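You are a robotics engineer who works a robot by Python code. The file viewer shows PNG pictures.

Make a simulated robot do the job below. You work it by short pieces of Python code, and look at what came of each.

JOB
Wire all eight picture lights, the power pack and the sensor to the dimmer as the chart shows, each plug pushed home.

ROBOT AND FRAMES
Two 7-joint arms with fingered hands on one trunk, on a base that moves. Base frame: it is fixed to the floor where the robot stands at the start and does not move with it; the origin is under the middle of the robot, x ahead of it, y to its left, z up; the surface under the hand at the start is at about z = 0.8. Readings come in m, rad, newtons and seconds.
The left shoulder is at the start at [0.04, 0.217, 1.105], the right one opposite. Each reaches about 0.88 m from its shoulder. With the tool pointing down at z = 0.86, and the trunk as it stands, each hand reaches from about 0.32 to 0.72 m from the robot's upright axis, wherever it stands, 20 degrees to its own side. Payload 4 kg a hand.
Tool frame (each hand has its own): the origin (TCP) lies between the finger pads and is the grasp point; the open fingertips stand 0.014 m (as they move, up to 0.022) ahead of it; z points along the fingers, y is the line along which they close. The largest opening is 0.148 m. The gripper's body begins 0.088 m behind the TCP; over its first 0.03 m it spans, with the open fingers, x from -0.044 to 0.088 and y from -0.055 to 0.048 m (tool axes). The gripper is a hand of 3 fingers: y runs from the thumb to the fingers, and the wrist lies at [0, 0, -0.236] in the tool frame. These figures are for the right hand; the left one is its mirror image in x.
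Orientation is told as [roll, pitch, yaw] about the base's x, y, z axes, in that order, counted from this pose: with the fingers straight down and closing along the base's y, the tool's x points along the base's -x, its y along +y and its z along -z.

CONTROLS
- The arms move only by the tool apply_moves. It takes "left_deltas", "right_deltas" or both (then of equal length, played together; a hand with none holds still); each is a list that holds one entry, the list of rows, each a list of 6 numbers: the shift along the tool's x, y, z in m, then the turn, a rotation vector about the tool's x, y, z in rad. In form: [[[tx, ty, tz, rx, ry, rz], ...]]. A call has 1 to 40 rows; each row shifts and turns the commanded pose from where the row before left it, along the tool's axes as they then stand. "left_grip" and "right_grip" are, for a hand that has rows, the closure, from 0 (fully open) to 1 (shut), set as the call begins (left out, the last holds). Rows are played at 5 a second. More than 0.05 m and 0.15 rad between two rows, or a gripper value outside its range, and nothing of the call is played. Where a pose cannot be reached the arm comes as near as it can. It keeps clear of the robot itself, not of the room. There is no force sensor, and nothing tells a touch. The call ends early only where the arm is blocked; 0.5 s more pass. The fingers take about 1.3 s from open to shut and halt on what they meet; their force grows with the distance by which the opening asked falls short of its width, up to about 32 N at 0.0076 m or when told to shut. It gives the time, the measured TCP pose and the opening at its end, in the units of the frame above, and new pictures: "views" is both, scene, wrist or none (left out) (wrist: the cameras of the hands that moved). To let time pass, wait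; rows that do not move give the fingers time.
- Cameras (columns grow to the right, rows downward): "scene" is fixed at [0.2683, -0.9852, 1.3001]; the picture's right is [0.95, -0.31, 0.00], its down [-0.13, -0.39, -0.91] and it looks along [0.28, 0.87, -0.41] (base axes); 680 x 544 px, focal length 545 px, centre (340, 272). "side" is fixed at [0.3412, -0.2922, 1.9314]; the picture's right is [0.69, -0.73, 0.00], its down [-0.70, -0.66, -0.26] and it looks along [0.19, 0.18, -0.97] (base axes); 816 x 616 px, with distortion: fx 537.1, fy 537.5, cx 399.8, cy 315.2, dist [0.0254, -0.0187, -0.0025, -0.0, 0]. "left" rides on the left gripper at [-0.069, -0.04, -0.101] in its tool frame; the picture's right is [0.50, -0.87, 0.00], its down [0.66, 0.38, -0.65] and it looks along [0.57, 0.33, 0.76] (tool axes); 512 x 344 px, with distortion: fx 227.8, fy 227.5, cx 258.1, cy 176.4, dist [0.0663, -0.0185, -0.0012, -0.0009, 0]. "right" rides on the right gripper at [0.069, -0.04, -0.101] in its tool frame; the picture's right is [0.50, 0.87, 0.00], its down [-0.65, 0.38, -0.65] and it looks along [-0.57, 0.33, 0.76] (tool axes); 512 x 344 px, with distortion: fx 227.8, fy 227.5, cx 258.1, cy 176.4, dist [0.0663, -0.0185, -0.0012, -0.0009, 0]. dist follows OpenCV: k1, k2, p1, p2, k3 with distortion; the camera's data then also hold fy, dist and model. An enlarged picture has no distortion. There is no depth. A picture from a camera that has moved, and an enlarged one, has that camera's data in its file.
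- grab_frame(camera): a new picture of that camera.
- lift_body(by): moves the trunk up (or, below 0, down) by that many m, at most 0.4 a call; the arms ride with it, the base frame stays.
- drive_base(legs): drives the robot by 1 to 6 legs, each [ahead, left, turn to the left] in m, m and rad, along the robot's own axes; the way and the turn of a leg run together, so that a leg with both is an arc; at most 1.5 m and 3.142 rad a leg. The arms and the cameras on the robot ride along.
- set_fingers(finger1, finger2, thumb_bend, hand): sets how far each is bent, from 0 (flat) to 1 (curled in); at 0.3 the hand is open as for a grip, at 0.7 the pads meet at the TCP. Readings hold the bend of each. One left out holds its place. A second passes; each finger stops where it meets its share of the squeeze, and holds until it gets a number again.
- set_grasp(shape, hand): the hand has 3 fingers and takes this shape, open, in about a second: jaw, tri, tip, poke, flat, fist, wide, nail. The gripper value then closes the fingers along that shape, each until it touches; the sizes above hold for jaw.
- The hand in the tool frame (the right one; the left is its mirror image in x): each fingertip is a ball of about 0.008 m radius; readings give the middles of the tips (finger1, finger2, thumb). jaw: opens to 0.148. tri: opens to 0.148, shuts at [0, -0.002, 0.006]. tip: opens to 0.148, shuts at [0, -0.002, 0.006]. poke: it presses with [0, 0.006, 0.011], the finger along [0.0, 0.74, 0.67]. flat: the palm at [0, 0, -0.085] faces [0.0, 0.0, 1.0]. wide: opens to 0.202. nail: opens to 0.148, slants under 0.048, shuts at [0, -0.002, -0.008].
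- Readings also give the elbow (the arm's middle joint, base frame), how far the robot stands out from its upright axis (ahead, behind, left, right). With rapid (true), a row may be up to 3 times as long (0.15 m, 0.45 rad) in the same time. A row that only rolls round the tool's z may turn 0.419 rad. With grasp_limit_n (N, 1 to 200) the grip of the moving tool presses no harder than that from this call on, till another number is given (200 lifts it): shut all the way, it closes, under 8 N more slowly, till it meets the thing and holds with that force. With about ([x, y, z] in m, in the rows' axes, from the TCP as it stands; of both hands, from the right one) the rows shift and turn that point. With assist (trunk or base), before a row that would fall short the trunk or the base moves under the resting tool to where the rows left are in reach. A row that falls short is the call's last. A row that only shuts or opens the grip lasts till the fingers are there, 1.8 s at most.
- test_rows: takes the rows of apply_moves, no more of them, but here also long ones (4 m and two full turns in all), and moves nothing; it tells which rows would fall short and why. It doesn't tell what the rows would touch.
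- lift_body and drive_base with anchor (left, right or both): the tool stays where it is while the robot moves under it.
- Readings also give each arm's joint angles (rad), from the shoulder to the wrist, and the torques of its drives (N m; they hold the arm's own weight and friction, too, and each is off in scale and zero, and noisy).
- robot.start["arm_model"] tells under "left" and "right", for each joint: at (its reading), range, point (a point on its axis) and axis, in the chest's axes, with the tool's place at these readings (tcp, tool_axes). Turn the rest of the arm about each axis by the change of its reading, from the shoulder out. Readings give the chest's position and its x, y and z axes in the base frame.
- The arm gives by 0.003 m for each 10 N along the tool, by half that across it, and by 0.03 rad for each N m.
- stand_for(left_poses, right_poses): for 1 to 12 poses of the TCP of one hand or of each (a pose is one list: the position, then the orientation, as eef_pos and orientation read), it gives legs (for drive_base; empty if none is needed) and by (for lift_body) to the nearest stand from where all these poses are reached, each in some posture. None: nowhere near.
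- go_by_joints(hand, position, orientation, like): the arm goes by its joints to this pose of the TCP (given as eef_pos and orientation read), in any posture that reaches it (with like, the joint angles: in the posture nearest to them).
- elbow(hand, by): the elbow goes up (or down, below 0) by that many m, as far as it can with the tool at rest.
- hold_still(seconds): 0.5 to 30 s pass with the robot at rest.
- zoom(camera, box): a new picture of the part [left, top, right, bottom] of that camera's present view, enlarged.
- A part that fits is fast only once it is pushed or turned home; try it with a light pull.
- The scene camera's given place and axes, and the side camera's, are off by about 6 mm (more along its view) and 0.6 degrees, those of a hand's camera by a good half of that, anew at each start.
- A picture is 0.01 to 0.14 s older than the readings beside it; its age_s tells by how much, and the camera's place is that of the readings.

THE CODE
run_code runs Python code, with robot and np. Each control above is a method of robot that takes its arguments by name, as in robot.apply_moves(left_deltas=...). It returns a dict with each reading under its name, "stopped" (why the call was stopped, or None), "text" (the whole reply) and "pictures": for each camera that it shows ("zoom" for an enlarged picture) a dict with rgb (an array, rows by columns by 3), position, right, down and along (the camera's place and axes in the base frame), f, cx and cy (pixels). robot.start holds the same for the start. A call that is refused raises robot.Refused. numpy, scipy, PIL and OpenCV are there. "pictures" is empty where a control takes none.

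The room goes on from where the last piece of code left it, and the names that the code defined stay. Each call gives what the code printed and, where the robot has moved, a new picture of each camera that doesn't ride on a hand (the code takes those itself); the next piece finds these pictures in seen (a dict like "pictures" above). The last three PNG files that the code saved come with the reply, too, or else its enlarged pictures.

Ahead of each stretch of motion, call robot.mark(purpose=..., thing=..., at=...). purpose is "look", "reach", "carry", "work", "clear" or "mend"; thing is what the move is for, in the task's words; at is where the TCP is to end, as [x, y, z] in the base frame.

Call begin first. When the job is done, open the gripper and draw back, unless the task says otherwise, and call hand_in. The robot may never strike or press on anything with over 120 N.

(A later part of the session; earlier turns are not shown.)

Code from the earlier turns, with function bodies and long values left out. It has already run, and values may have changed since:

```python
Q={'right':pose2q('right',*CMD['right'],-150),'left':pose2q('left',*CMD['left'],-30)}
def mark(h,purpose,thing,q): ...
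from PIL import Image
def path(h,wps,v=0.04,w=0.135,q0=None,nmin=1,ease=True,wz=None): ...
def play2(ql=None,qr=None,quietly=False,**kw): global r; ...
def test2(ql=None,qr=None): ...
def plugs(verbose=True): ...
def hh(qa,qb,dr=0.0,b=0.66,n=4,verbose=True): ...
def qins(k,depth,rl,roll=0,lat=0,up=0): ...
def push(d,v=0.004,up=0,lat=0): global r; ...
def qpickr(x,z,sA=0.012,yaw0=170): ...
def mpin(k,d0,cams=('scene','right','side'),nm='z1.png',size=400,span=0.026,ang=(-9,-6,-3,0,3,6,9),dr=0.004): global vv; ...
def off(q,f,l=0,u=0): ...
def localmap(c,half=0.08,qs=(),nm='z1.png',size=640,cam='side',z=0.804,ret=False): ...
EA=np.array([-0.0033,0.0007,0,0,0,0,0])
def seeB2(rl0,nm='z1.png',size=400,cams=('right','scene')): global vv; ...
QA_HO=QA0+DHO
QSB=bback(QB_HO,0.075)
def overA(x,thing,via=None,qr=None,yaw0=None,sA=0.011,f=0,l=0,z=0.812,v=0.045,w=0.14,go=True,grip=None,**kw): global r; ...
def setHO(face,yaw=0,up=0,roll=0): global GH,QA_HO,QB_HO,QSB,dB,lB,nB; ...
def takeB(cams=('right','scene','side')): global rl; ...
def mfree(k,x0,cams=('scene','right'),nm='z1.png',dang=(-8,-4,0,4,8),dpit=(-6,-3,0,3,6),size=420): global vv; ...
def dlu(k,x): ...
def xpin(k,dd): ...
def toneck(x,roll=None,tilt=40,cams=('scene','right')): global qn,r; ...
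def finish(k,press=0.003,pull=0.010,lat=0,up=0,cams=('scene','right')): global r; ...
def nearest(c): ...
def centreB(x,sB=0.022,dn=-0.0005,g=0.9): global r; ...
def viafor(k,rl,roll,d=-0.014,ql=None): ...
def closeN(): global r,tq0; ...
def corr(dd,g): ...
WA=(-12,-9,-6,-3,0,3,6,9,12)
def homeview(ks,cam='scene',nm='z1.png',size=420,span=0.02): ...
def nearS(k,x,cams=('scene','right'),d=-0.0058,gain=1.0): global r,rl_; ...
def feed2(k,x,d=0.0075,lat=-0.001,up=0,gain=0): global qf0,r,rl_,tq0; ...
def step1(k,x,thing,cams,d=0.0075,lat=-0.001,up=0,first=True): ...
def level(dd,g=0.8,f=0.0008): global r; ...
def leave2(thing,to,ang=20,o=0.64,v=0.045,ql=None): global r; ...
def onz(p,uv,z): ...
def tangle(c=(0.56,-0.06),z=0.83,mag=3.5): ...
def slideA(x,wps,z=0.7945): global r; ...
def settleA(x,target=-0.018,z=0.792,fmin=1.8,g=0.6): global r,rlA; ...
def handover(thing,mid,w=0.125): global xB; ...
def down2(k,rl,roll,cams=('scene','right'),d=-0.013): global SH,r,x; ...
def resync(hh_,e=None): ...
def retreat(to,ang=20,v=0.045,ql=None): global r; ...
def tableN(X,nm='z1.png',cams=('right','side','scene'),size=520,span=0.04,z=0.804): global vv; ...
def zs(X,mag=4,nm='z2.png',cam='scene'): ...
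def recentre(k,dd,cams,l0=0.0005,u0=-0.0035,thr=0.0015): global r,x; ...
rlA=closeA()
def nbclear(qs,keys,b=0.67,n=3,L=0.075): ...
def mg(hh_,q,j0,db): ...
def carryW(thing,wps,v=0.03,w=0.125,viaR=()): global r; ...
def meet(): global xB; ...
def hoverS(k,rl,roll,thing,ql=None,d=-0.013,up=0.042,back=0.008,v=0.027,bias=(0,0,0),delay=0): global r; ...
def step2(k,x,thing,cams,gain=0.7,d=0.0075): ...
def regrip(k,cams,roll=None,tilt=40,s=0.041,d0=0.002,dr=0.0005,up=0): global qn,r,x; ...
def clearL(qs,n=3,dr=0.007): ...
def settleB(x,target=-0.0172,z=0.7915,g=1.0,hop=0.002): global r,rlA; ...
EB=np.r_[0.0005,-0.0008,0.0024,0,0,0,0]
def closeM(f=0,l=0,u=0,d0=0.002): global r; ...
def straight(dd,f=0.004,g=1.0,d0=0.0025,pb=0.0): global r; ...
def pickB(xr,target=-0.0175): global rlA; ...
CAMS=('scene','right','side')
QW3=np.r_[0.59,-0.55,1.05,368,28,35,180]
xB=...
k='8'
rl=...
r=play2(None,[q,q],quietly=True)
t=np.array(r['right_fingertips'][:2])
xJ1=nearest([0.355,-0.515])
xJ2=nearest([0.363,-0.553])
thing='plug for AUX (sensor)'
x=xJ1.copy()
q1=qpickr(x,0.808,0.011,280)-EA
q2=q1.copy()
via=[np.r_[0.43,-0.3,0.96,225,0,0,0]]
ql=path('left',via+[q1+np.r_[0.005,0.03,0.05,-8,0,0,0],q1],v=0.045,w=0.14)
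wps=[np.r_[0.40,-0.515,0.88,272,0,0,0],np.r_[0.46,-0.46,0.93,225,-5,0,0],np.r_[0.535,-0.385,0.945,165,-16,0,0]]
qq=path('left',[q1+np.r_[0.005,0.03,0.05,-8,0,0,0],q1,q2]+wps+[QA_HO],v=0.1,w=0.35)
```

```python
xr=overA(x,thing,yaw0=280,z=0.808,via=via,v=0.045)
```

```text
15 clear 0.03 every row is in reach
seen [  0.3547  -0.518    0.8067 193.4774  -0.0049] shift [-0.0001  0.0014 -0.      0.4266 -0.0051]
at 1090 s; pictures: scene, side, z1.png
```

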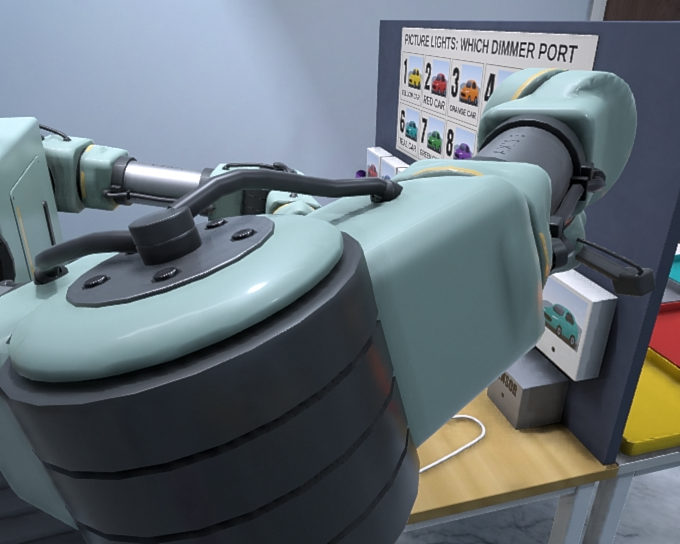

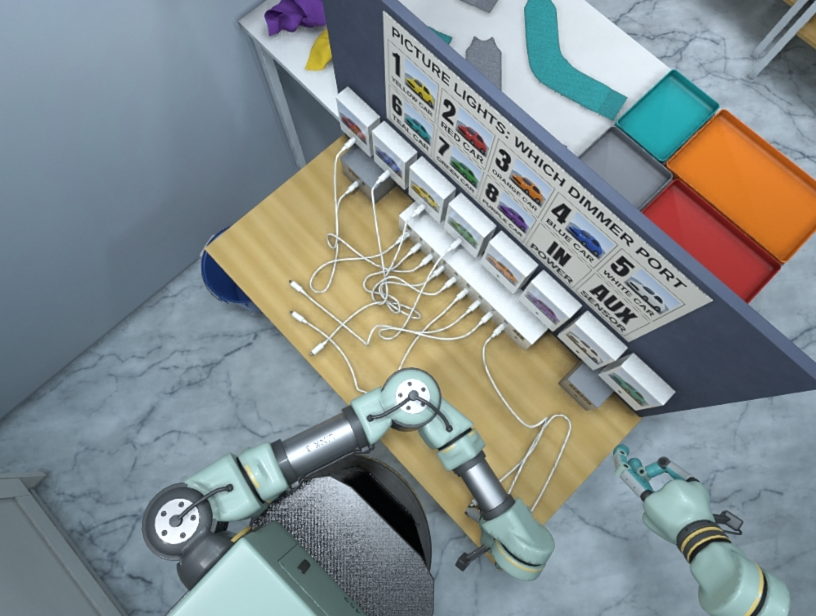

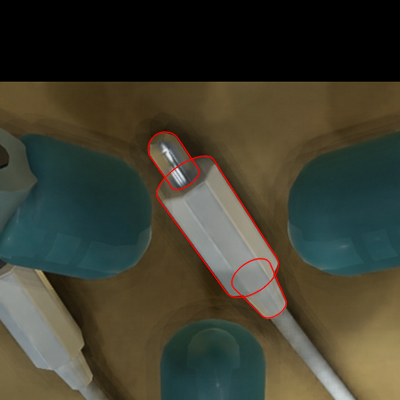

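```python
ok,xr=pickB(xr); print(ok,rlA)
```

```text
z 0.792 F [ 0.1 -1.7 -8.3] tcp z 0.7984
ball in tool [-19.2  -5.1  -8.2] [-1.    -0.012 -0.002]
F [-1.5  0.6 -0.6] tcp z 0.7996
ball in tool [-17.4  -4.   -7. ] [-1.  0. -0.]
1093.4 [[-0.0131, 0.0081, -0.0082], [0.0135, 0.008, -0.008], [-0.0005, -0.0149, -0.0077]]
held: score 35 ball [-14.   -1.5  -5.9] yaw 8.0 pitch -1.3 [[-0.0118, 0.0072, -0.0091], [0.0129, 0.0072, -0.0093], [-0.0005, -0.0167, -0.0079]]
True (array([-0.014 , -0.0015, -0.0059]), array([-0.9901,  0.1383, -0.022 ]))
at 1095 s; pictures: scene, side, z2.png, z1.png
```

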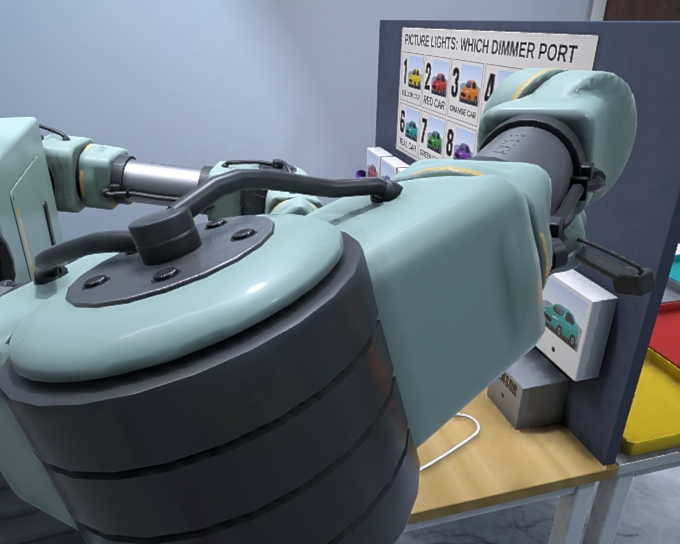

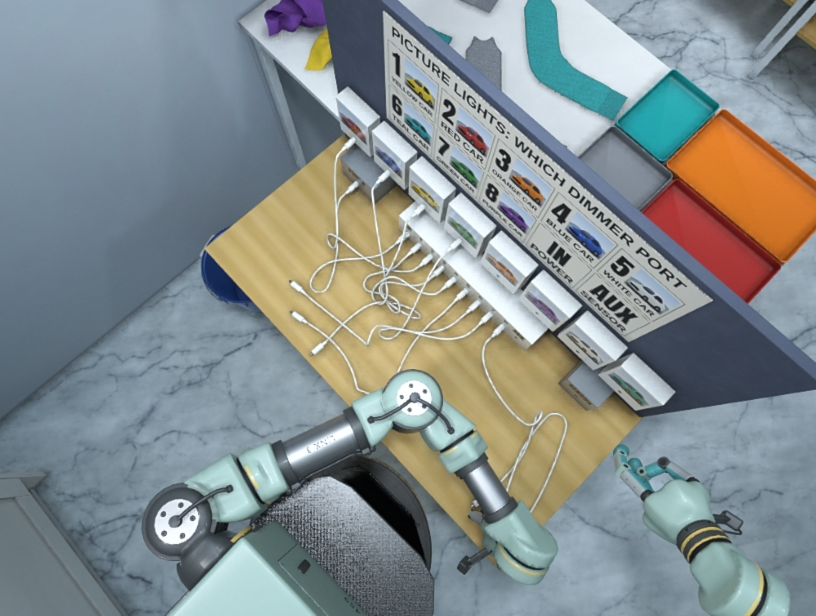

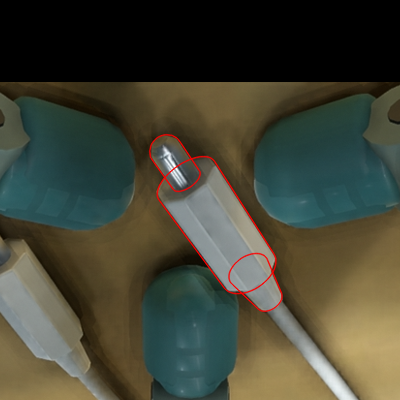

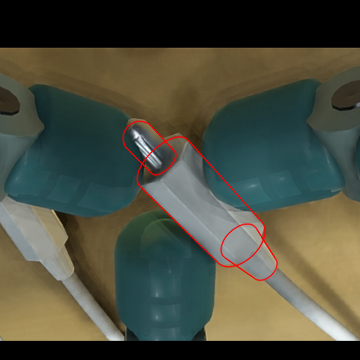

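```python
w1=np.r_[0.408,-0.518,0.885,273,0,0,0]; w2=np.r_[0.455,-0.445,0.94,224,-5,0,0]; w3=np.r_[0.525,-0.37,0.955,168,-16,0,0]
mark('left','carry',thing,QA_HO); ql=path('left',[w1,w2,w3],v=0.03,w=0.125); print(len(ql),clearL(ql),hh(ql,[Q['right']]*len(ql),b=0.635,verbose=False))
t=test2(np.vstack([ql,path('left',[QA_HO],q0=w3,v=0.03,w=0.125)]),None); print(t[:200])
if 'every row' in t:
    r=play2(ql,None,quietly=True); print(r['left_fingertips'])
    z=robot.zoom(camera='side',box=[400,340,660,580])['pictures']['zoom']; Image.fromarray(z['rgb']).save('z1.png')
```

```text
clearL [('th1', 'lights', 125), ('th0', 'lights', 136), ('th2', 'lights', 137)]
19 0.12482216669198433 0.03
every row is in reach
[[-0.0118, 0.0072, -0.0091], [0.0129, 0.0072, -0.0093], [-0.0005, -0.0167, -0.0079]]
at 1099 s; pictures: scene, side, z1.png
```

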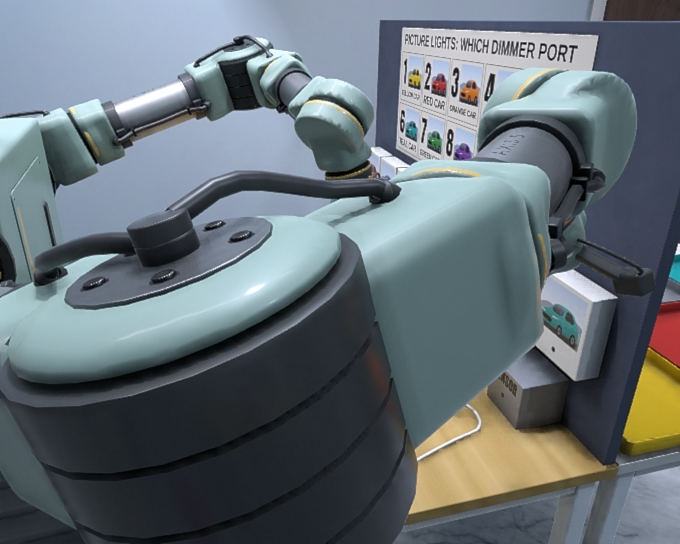

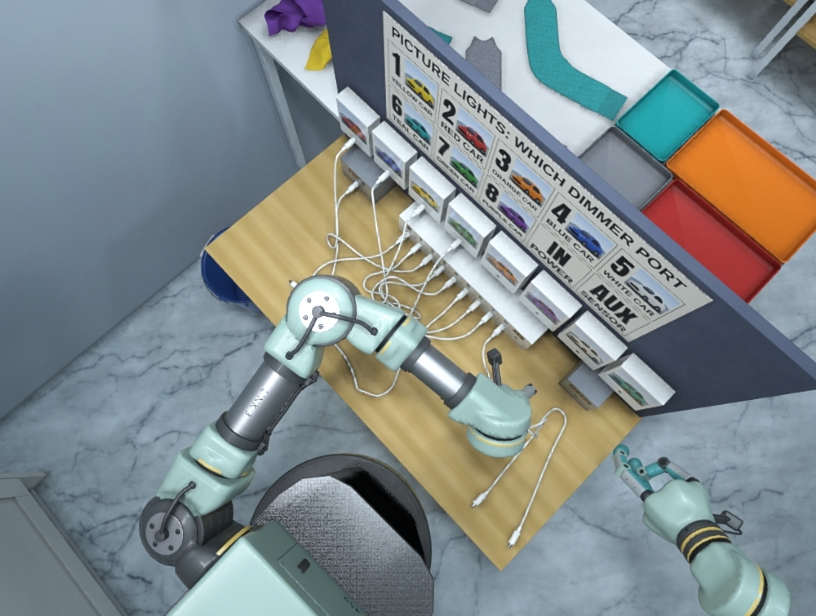

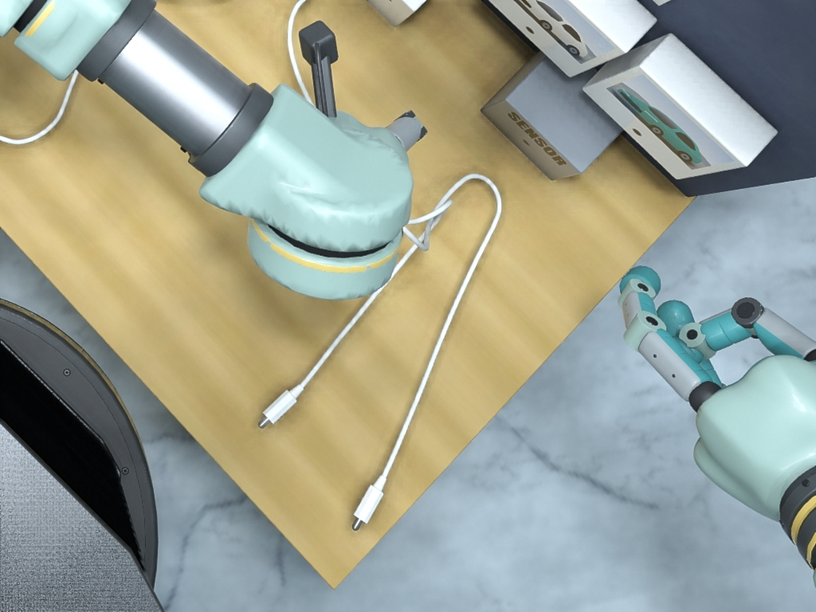

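```python
ok=carryW(thing,[])
if ok: print(meet())
```

```text
11 clear 0.03 every row is in reach
1102.4 [[-0.0118, 0.0072, -0.0091], [0.0129, 0.0072, -0.0093], [-0.0005, -0.0167, -0.0079]]
plug [ 0.5887 -0.3238  0.9727 26.5808  5.1664] score 94 in left [-15.1  -1.4  -6.5] [-0.99  0.16 -0.04]
[(('frT', 'fT-1'), np.float64(2.1)), (('frT', 'fT1'), np.float64(2.9)), (('thT', 'fT-1'), np.float64(3.8)), (('fr0', 'fT-1'), np.float64(3.9))]
[  0.562  -0.336   0.975 379.201  40.971  53.994 180.   ] every row is in reach
plug [ 0.588  -0.3244  0.9713 26.9255  5.1966] score 80 in left [-14.4  -0.7  -5.3] [-0.98  0.17 -0.05]
pinch point: sB, n, lateral mm [20.1 -0.6 -0.9]
True
at 1104 s; pictures: scene, side, z2.png, z1.png
```

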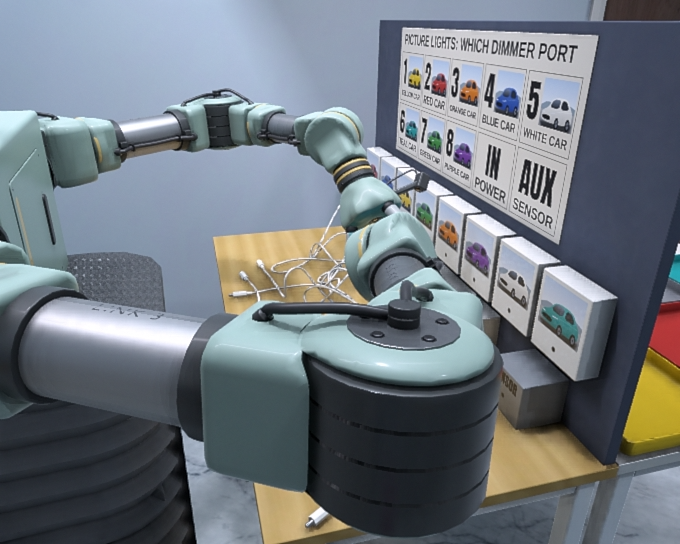

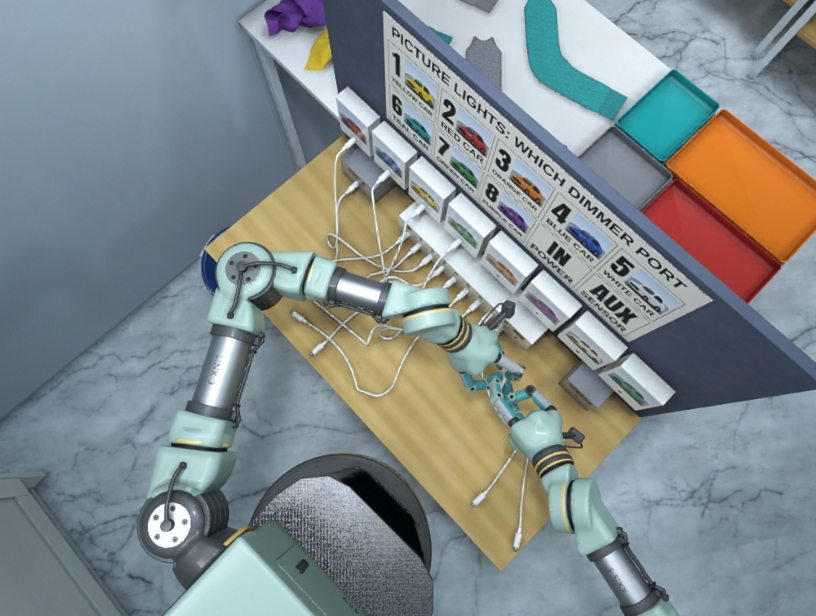

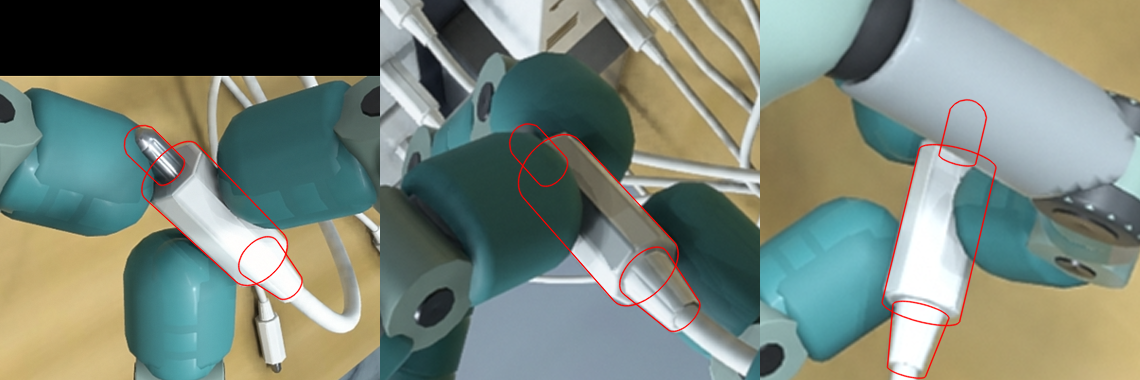

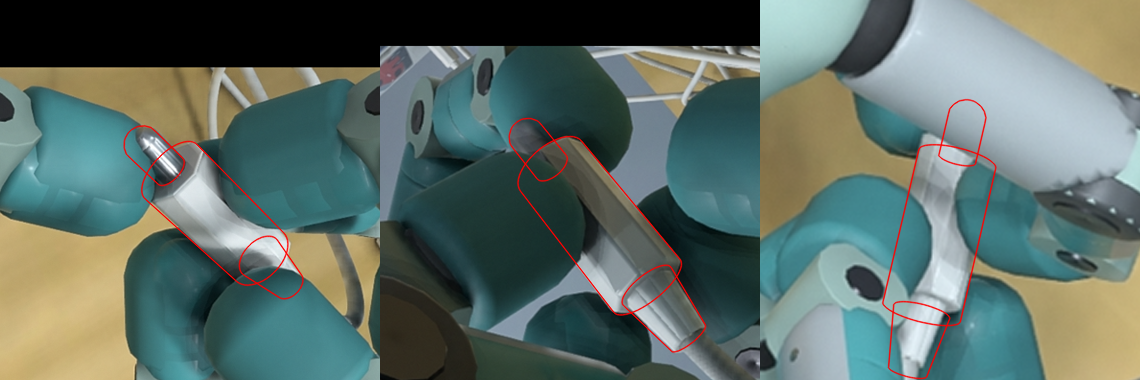

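```python
ok=centreB(xB); print(ok)
if ok: print(takeB(cams=('right','side')))
```

```text
pinch point: sB, n, lateral mm [20.1 -0.6 -0.9]
True
[0.68, 0.65, 1.0] [[0.0105, 0.0047, 0.0083], [-0.0137, 0.0059, 0.0092]] sep 0.0242
1108.4 [[0.0083, 0.0024, 0.0061], [-0.0149, 0.0058, 0.0095]]
score 77 49 in pinch [ -3.2 -14.4  27.6] [-0.01  -0.676  0.737] tilt 47.5
s 20.2 n -0.3
True
at 1108 s; pictures: scene, side, z1.png
```

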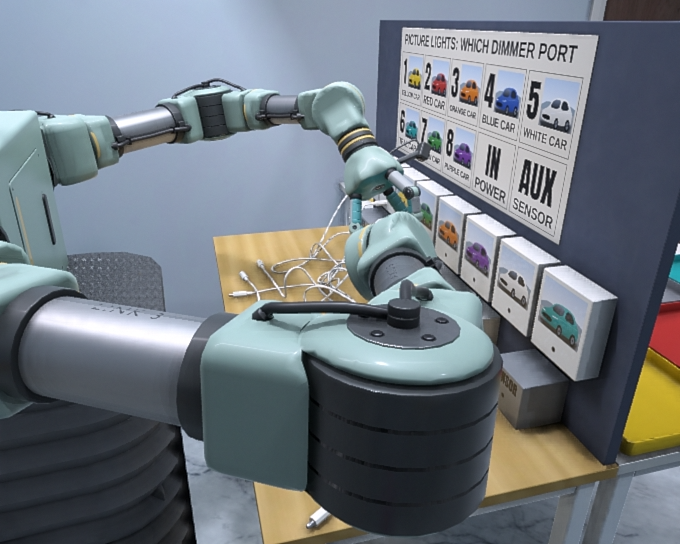

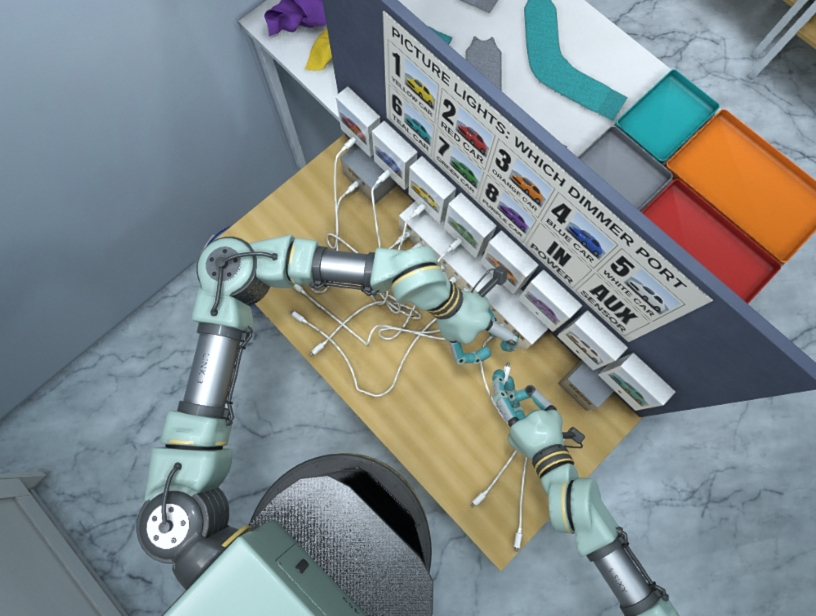

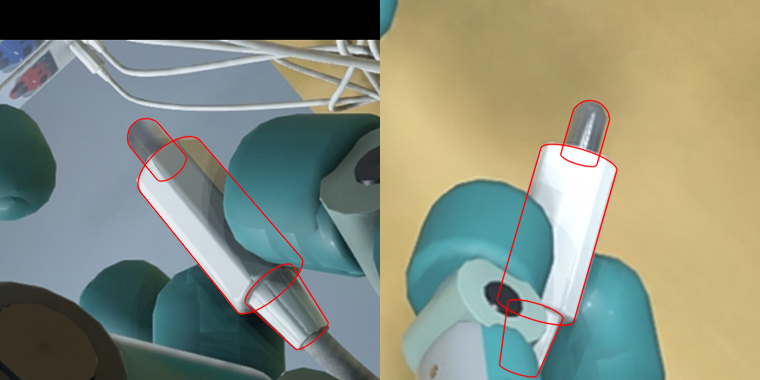

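```python
k='AUX'; ql=path('left',[np.r_[0.44,-0.09,1.02,185,0,0,0]],v=0.04,w=0.14)
ok=hoverS(k,rl,14,thing,ql=ql,delay=2); print(ok)
if ok: rl=seeB2(rl,nm='z2.png',cams=('right','scene','side'))
```

```text
clear [('f10', 'dimmer', 53), ('f20', 'dimmer', 53)]
12 hands 0.03
1111.3 [[0.0083, 0.0024, 0.0061], [-0.0149, 0.0058, 0.0095]] [1.695, 0.176, -1.965, 1.798, -2.869, 1.456, 1.698]
True
in pinch [ -3.1 -14.2  28.3] [-0.008 -0.65   0.76 ] tilt 49.4 axis at tips [-2.8  3.4  7.8]
at 1111 s; pictures: scene, side, z2.png
```

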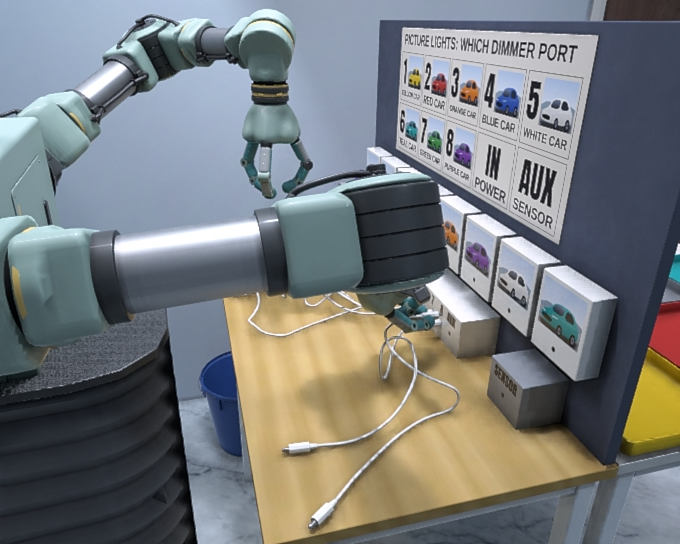

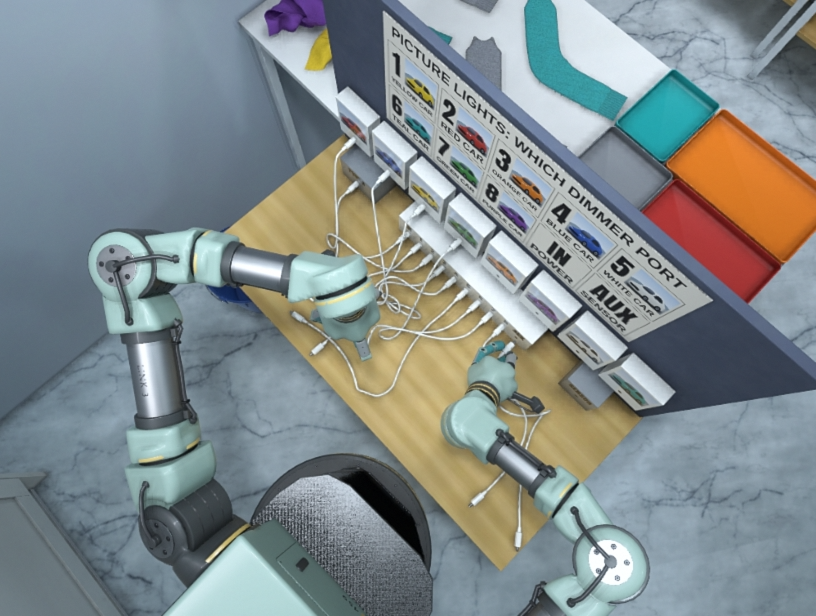

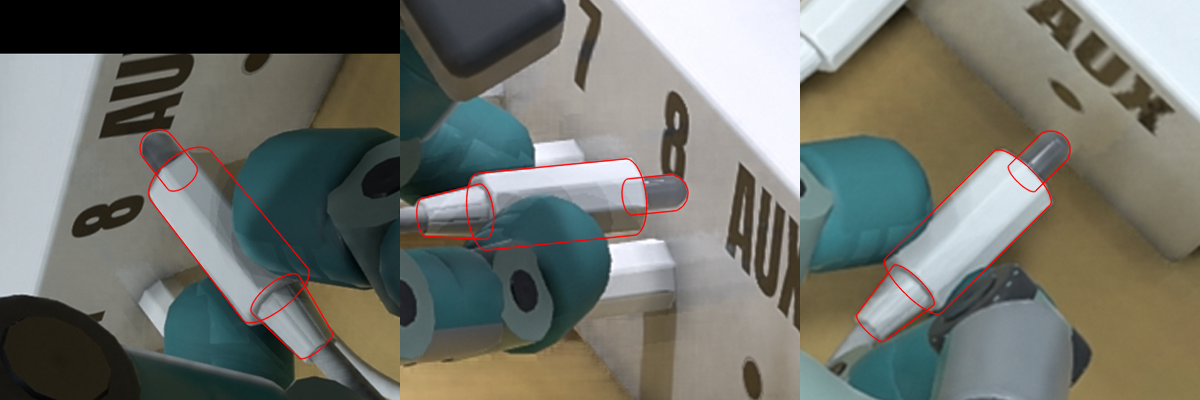

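```python
z=robot.zoom(camera='scene',box=[340,290,500,430])['pictures']['zoom']; Image.fromarray(z['rgb']).save('z1.png')
for roll in (14,11,8):
    pre=qins(k,-0.013,rl,roll)-EB; t=test2(None,[off(pre,-0.003,-0.003,0.015),pre,off(pre,0.01),off(pre,0.022)]); print(roll,pre.round(3),t[:200]); nbclear([pre+EB,off(pre+EB,0.016)],['8'])
print(robot.start['arm_model']['right']['joints'][4] if 'joints' in robot.start['arm_model']['right'] else list(robot.start['arm_model']['right'].keys()))
```

```text
14 [  0.638  -0.302   0.826 356.535  49.324  14.    180.   ] every row is in reach
neigh [(('f21', '8'), -1), (('f20', '8'), -1), (('fT-1', '8'), 12)]
11 [  0.638  -0.302   0.826 356.541  49.349  11.    180.   ] every row is in reach
neigh [(('f21', '8'), -3), (('f20', '8'), -2), (('fT-1', '8'), 12)]
8 [  0.638  -0.302   0.826 356.545  49.373   8.    180.   ] every row is in reach
neigh [(('f21', '8'), -5), (('f20', '8'), -3), (('fT-1', '8'), 12)]
['at', 'range', 'point', 'axis', 'slides', 'tcp', 'tool_axes']
at 1111 s; pictures: scene, side, z1.png
```

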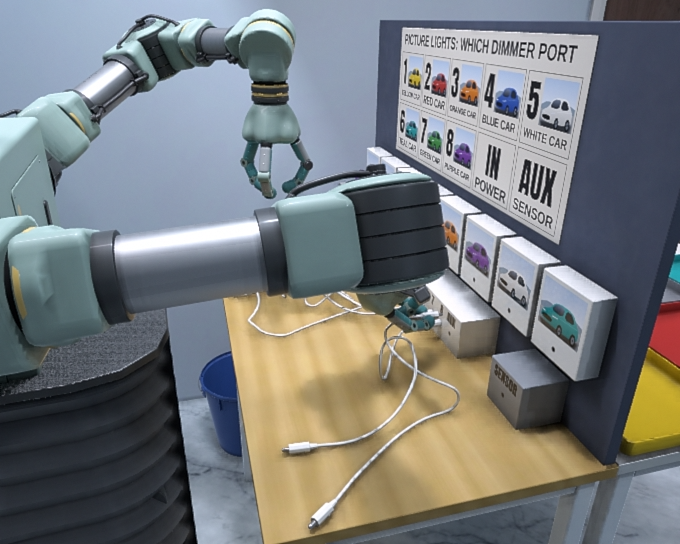

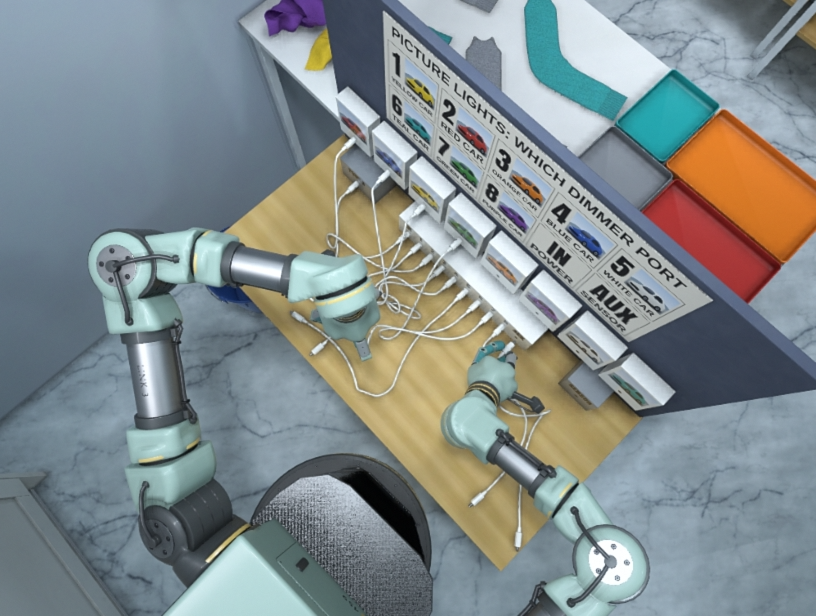

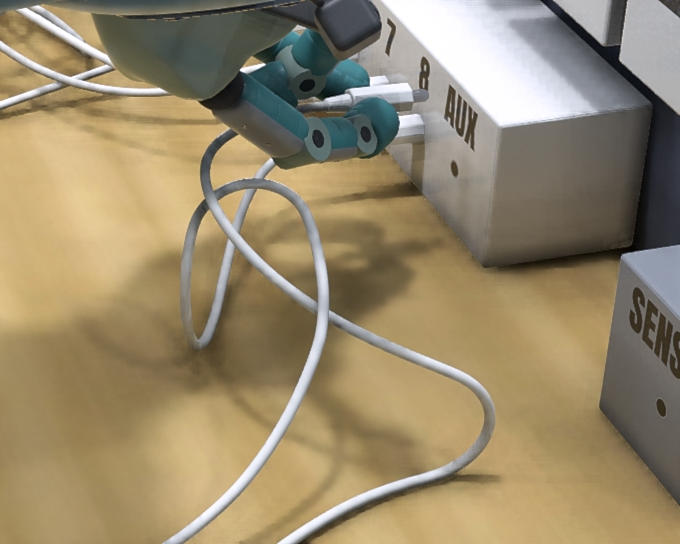

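```python
x=down2(k,rl,14,cams=CAMS); print(r['right_joint angles'])
```

```text
[[0.0083, 0.0024, 0.0061], [-0.0149, 0.0058, 0.0095]]
scene shift [ 0.1 -0.1 -0.1] ; right shift [-0.5  0.2 -0.1] ; side shift [-0.  -0.2 -0. ] ; ball (depth,left,up) [-14.3  -0.6   1.4] yaw err 0.0 pitch -2.4
[1.768, 0.054, -2.227, 1.742, -2.859, 1.276, 2.012]
at 1113 s; pictures: scene, side, z1.png
```

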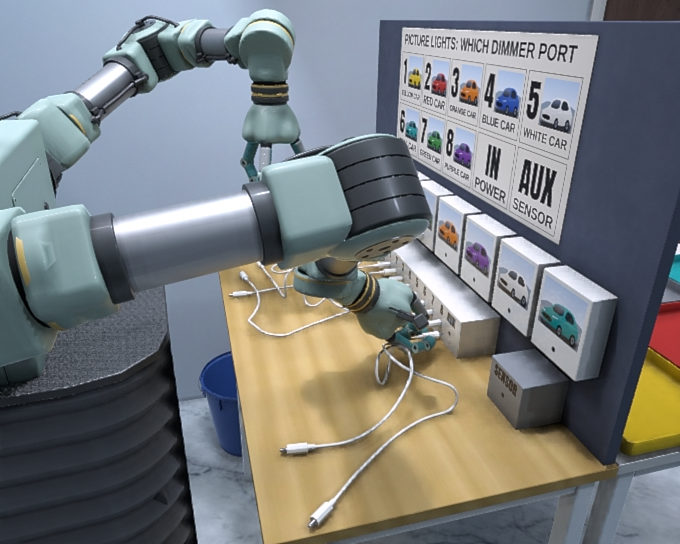

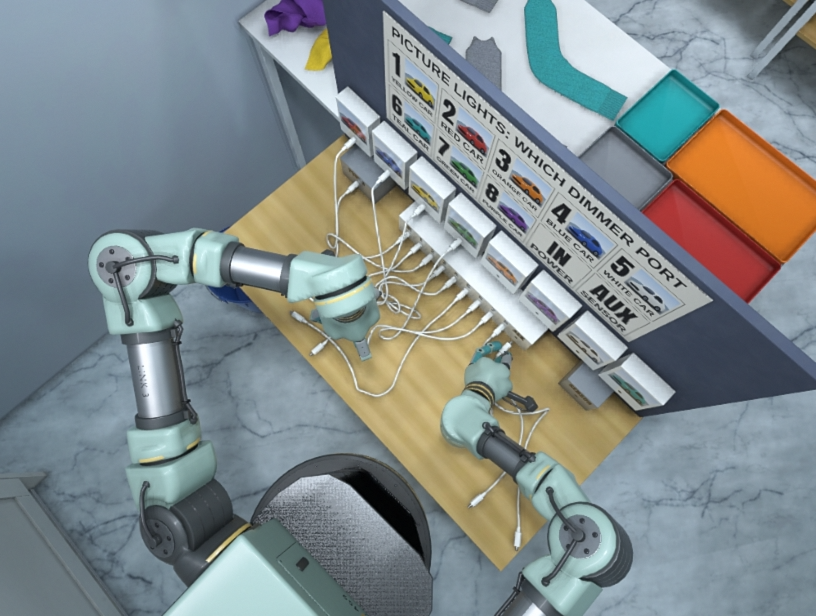

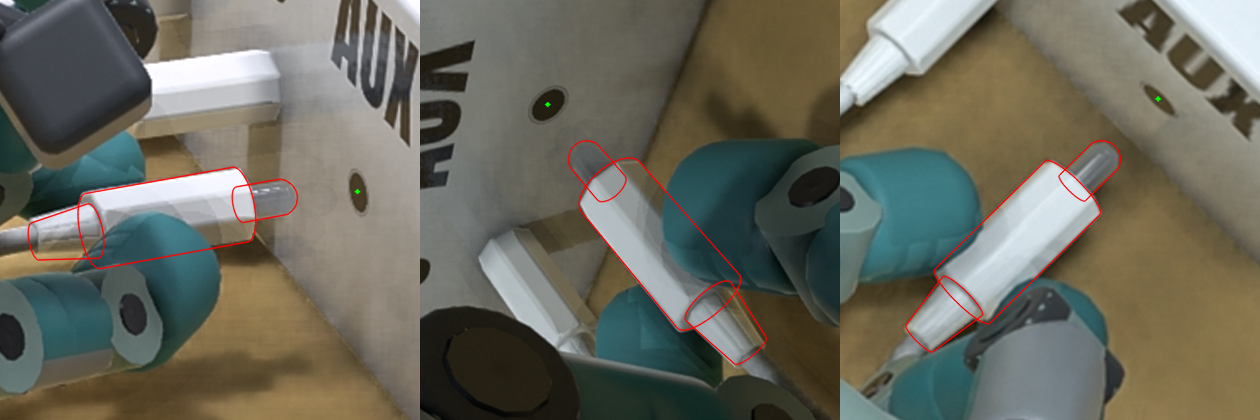

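```python
x,dd=step2(k,x,thing,CAMS,d=0.007); print(dd)
```

```text
scene shift [ 0.1 -0.1 -0.2] ; right shift [ 1.  -1.1 -0.7] ; side shift [ 0.  -0.2 -0. ] ; ball (depth,left,up) [-5.5 -1.7 -0.8] yaw err -0.0 pitch 1.3
[1.759, 0.068, -2.21, 1.702, -2.81, 1.23, 1.976]
scene shift [ 0.1 -0.1 -0.2] ; right shift [ 1.5 -1.2 -0.5] ; side shift [ 0.  -0.2 -0. ] ; ball (depth,left,up) [-4.5 -0.4  0.7] yaw err -0.3 pitch 0.7
[[0.0066, 0.003, 0.0061], [-0.016, 0.008, 0.0105]] F [ 6.  -0.1  0.3]
depth 2.5 mm (home 6.8) yaw err -3.0 pitch -3.2
(np.float64(0.0024573023838514903), np.float64(-2.9816874410100422), np.float64(-3.167701614787368))
at 1117 s; pictures: scene, side, z2.png, z1.png
```

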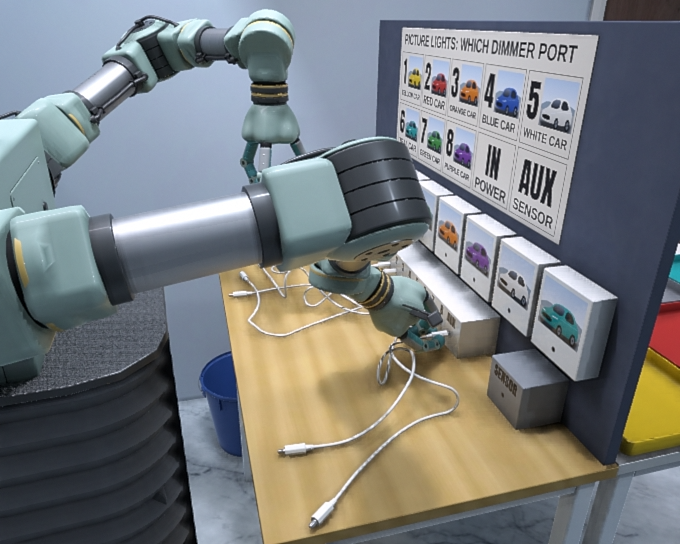

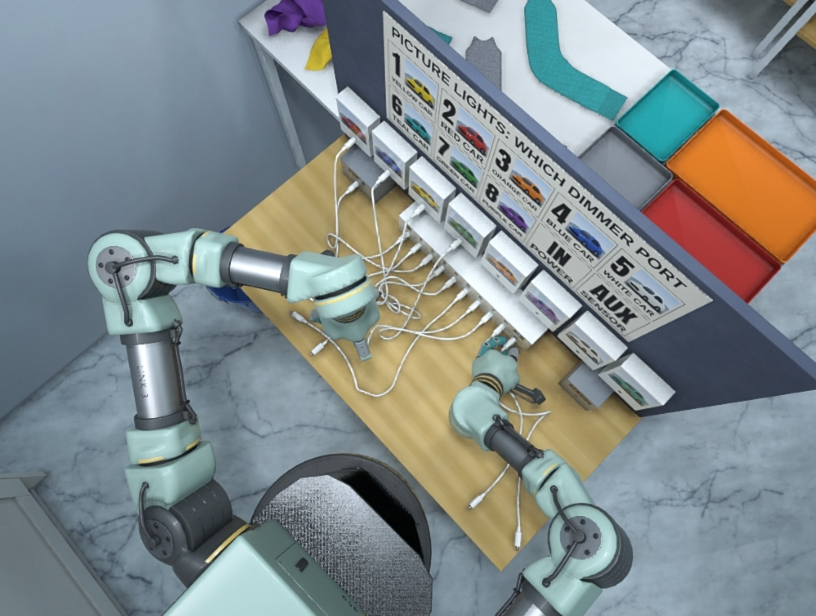

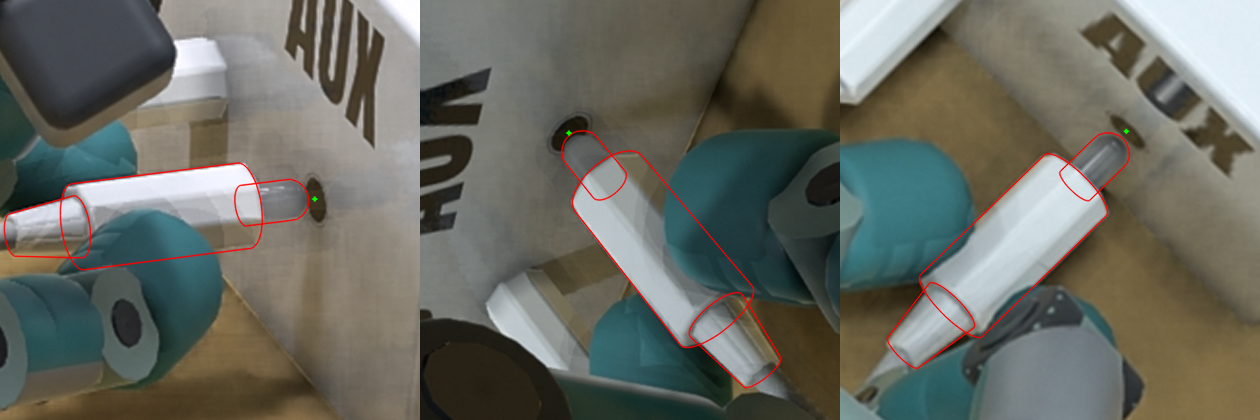

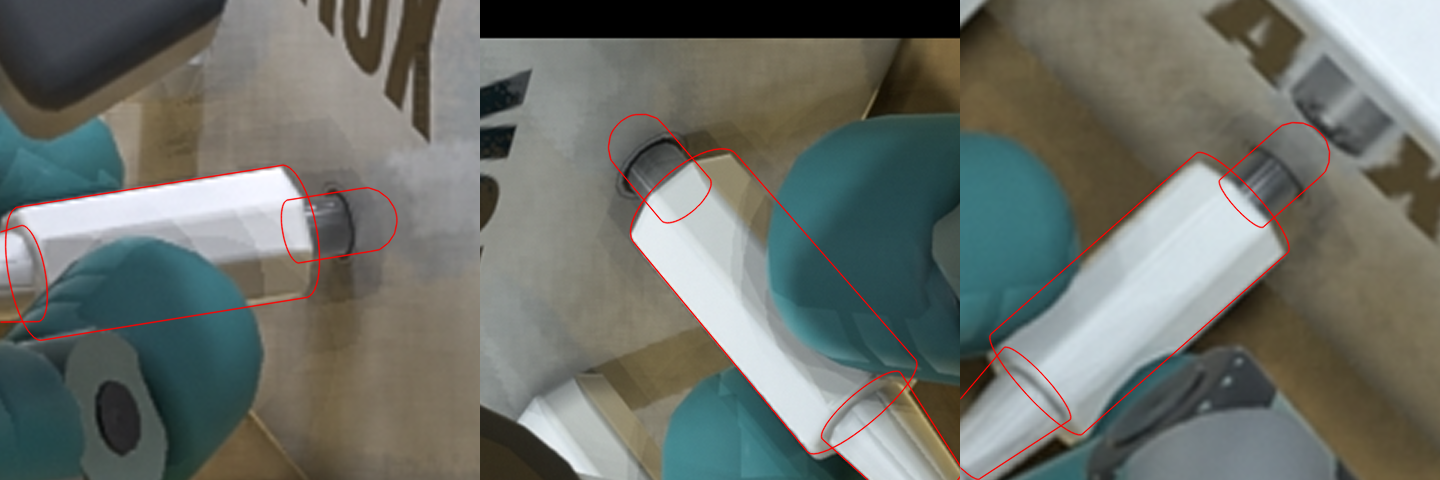

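```python
dd=regrip(k,CAMS,roll=14,tilt=38,s=0.040,up=0.001,d0=0.0024); print(dd)
```

```text
depth 2.0 mm (home 6.8) yaw err -0.0 pitch -3.1
clear [('f10', 'table', 15), ('thumbk', 'dimmer', 17)]
depth 1.9 mm (home 6.8) yaw err 0.5 pitch -2.5
tips in plug frame (s from face, left, up) [[38.5, -15.7, -7.6], [39.8, 19.6, 0.5], [79.5, -4.1, 21.4]]
err [ 1.1 -4.2  3.5]
(np.float64(0.0019043093526290916), np.float64(0.5347255256757067), np.float64(-2.4774905545383357))
at 1119 s; pictures: scene, side, z2.png, z1.png
```

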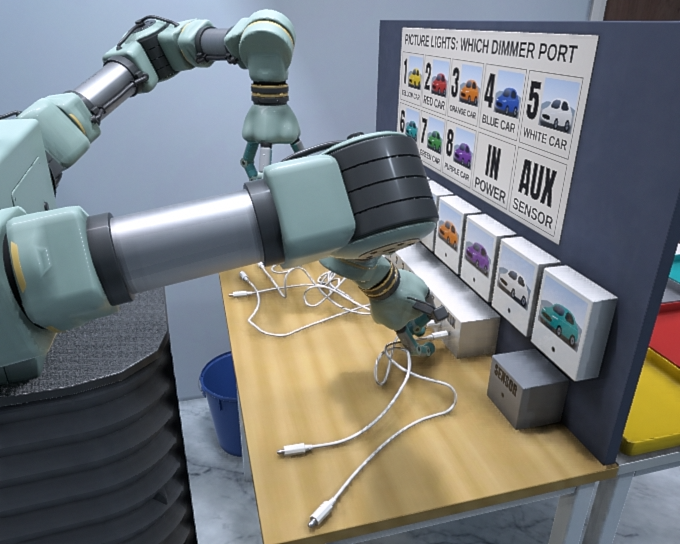

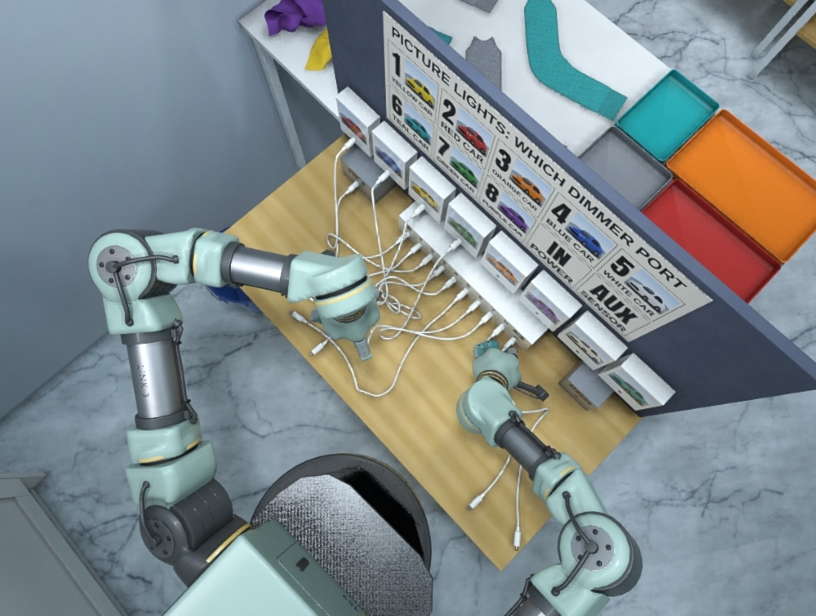

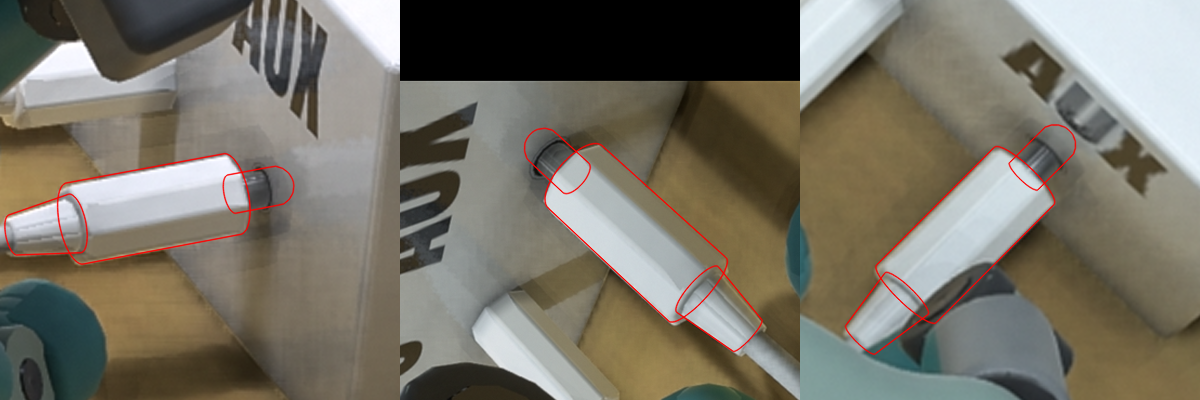

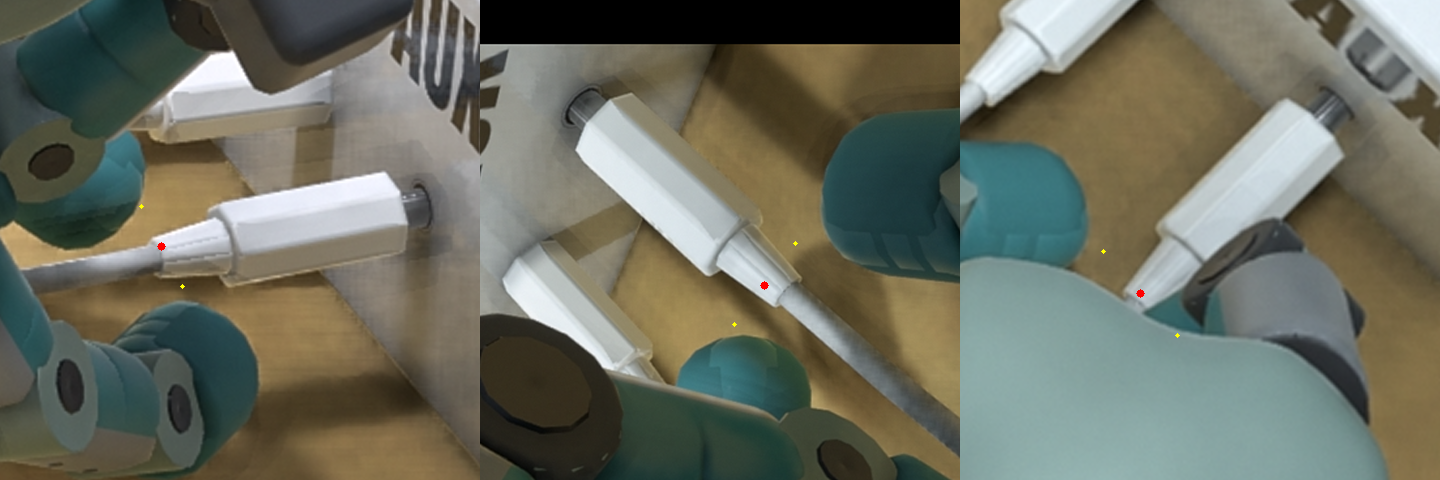

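```python
dd=closeM(f=0.0011,u=-0.0004); print(dd)
```

```text
[[0.0082, 0.0033, 0.007], [-0.008, 0.0032, 0.0071]] [ 1.1 -2.   3.5]
sep 0.0162
depth 2.1 mm (home 6.8) yaw err 0.2 pitch -0.9
(np.float64(0.0021150135889150884), np.float64(0.20767260377142976), np.float64(-0.9192161606016491))
at 1121 s; pictures: scene, side, z1.png
```

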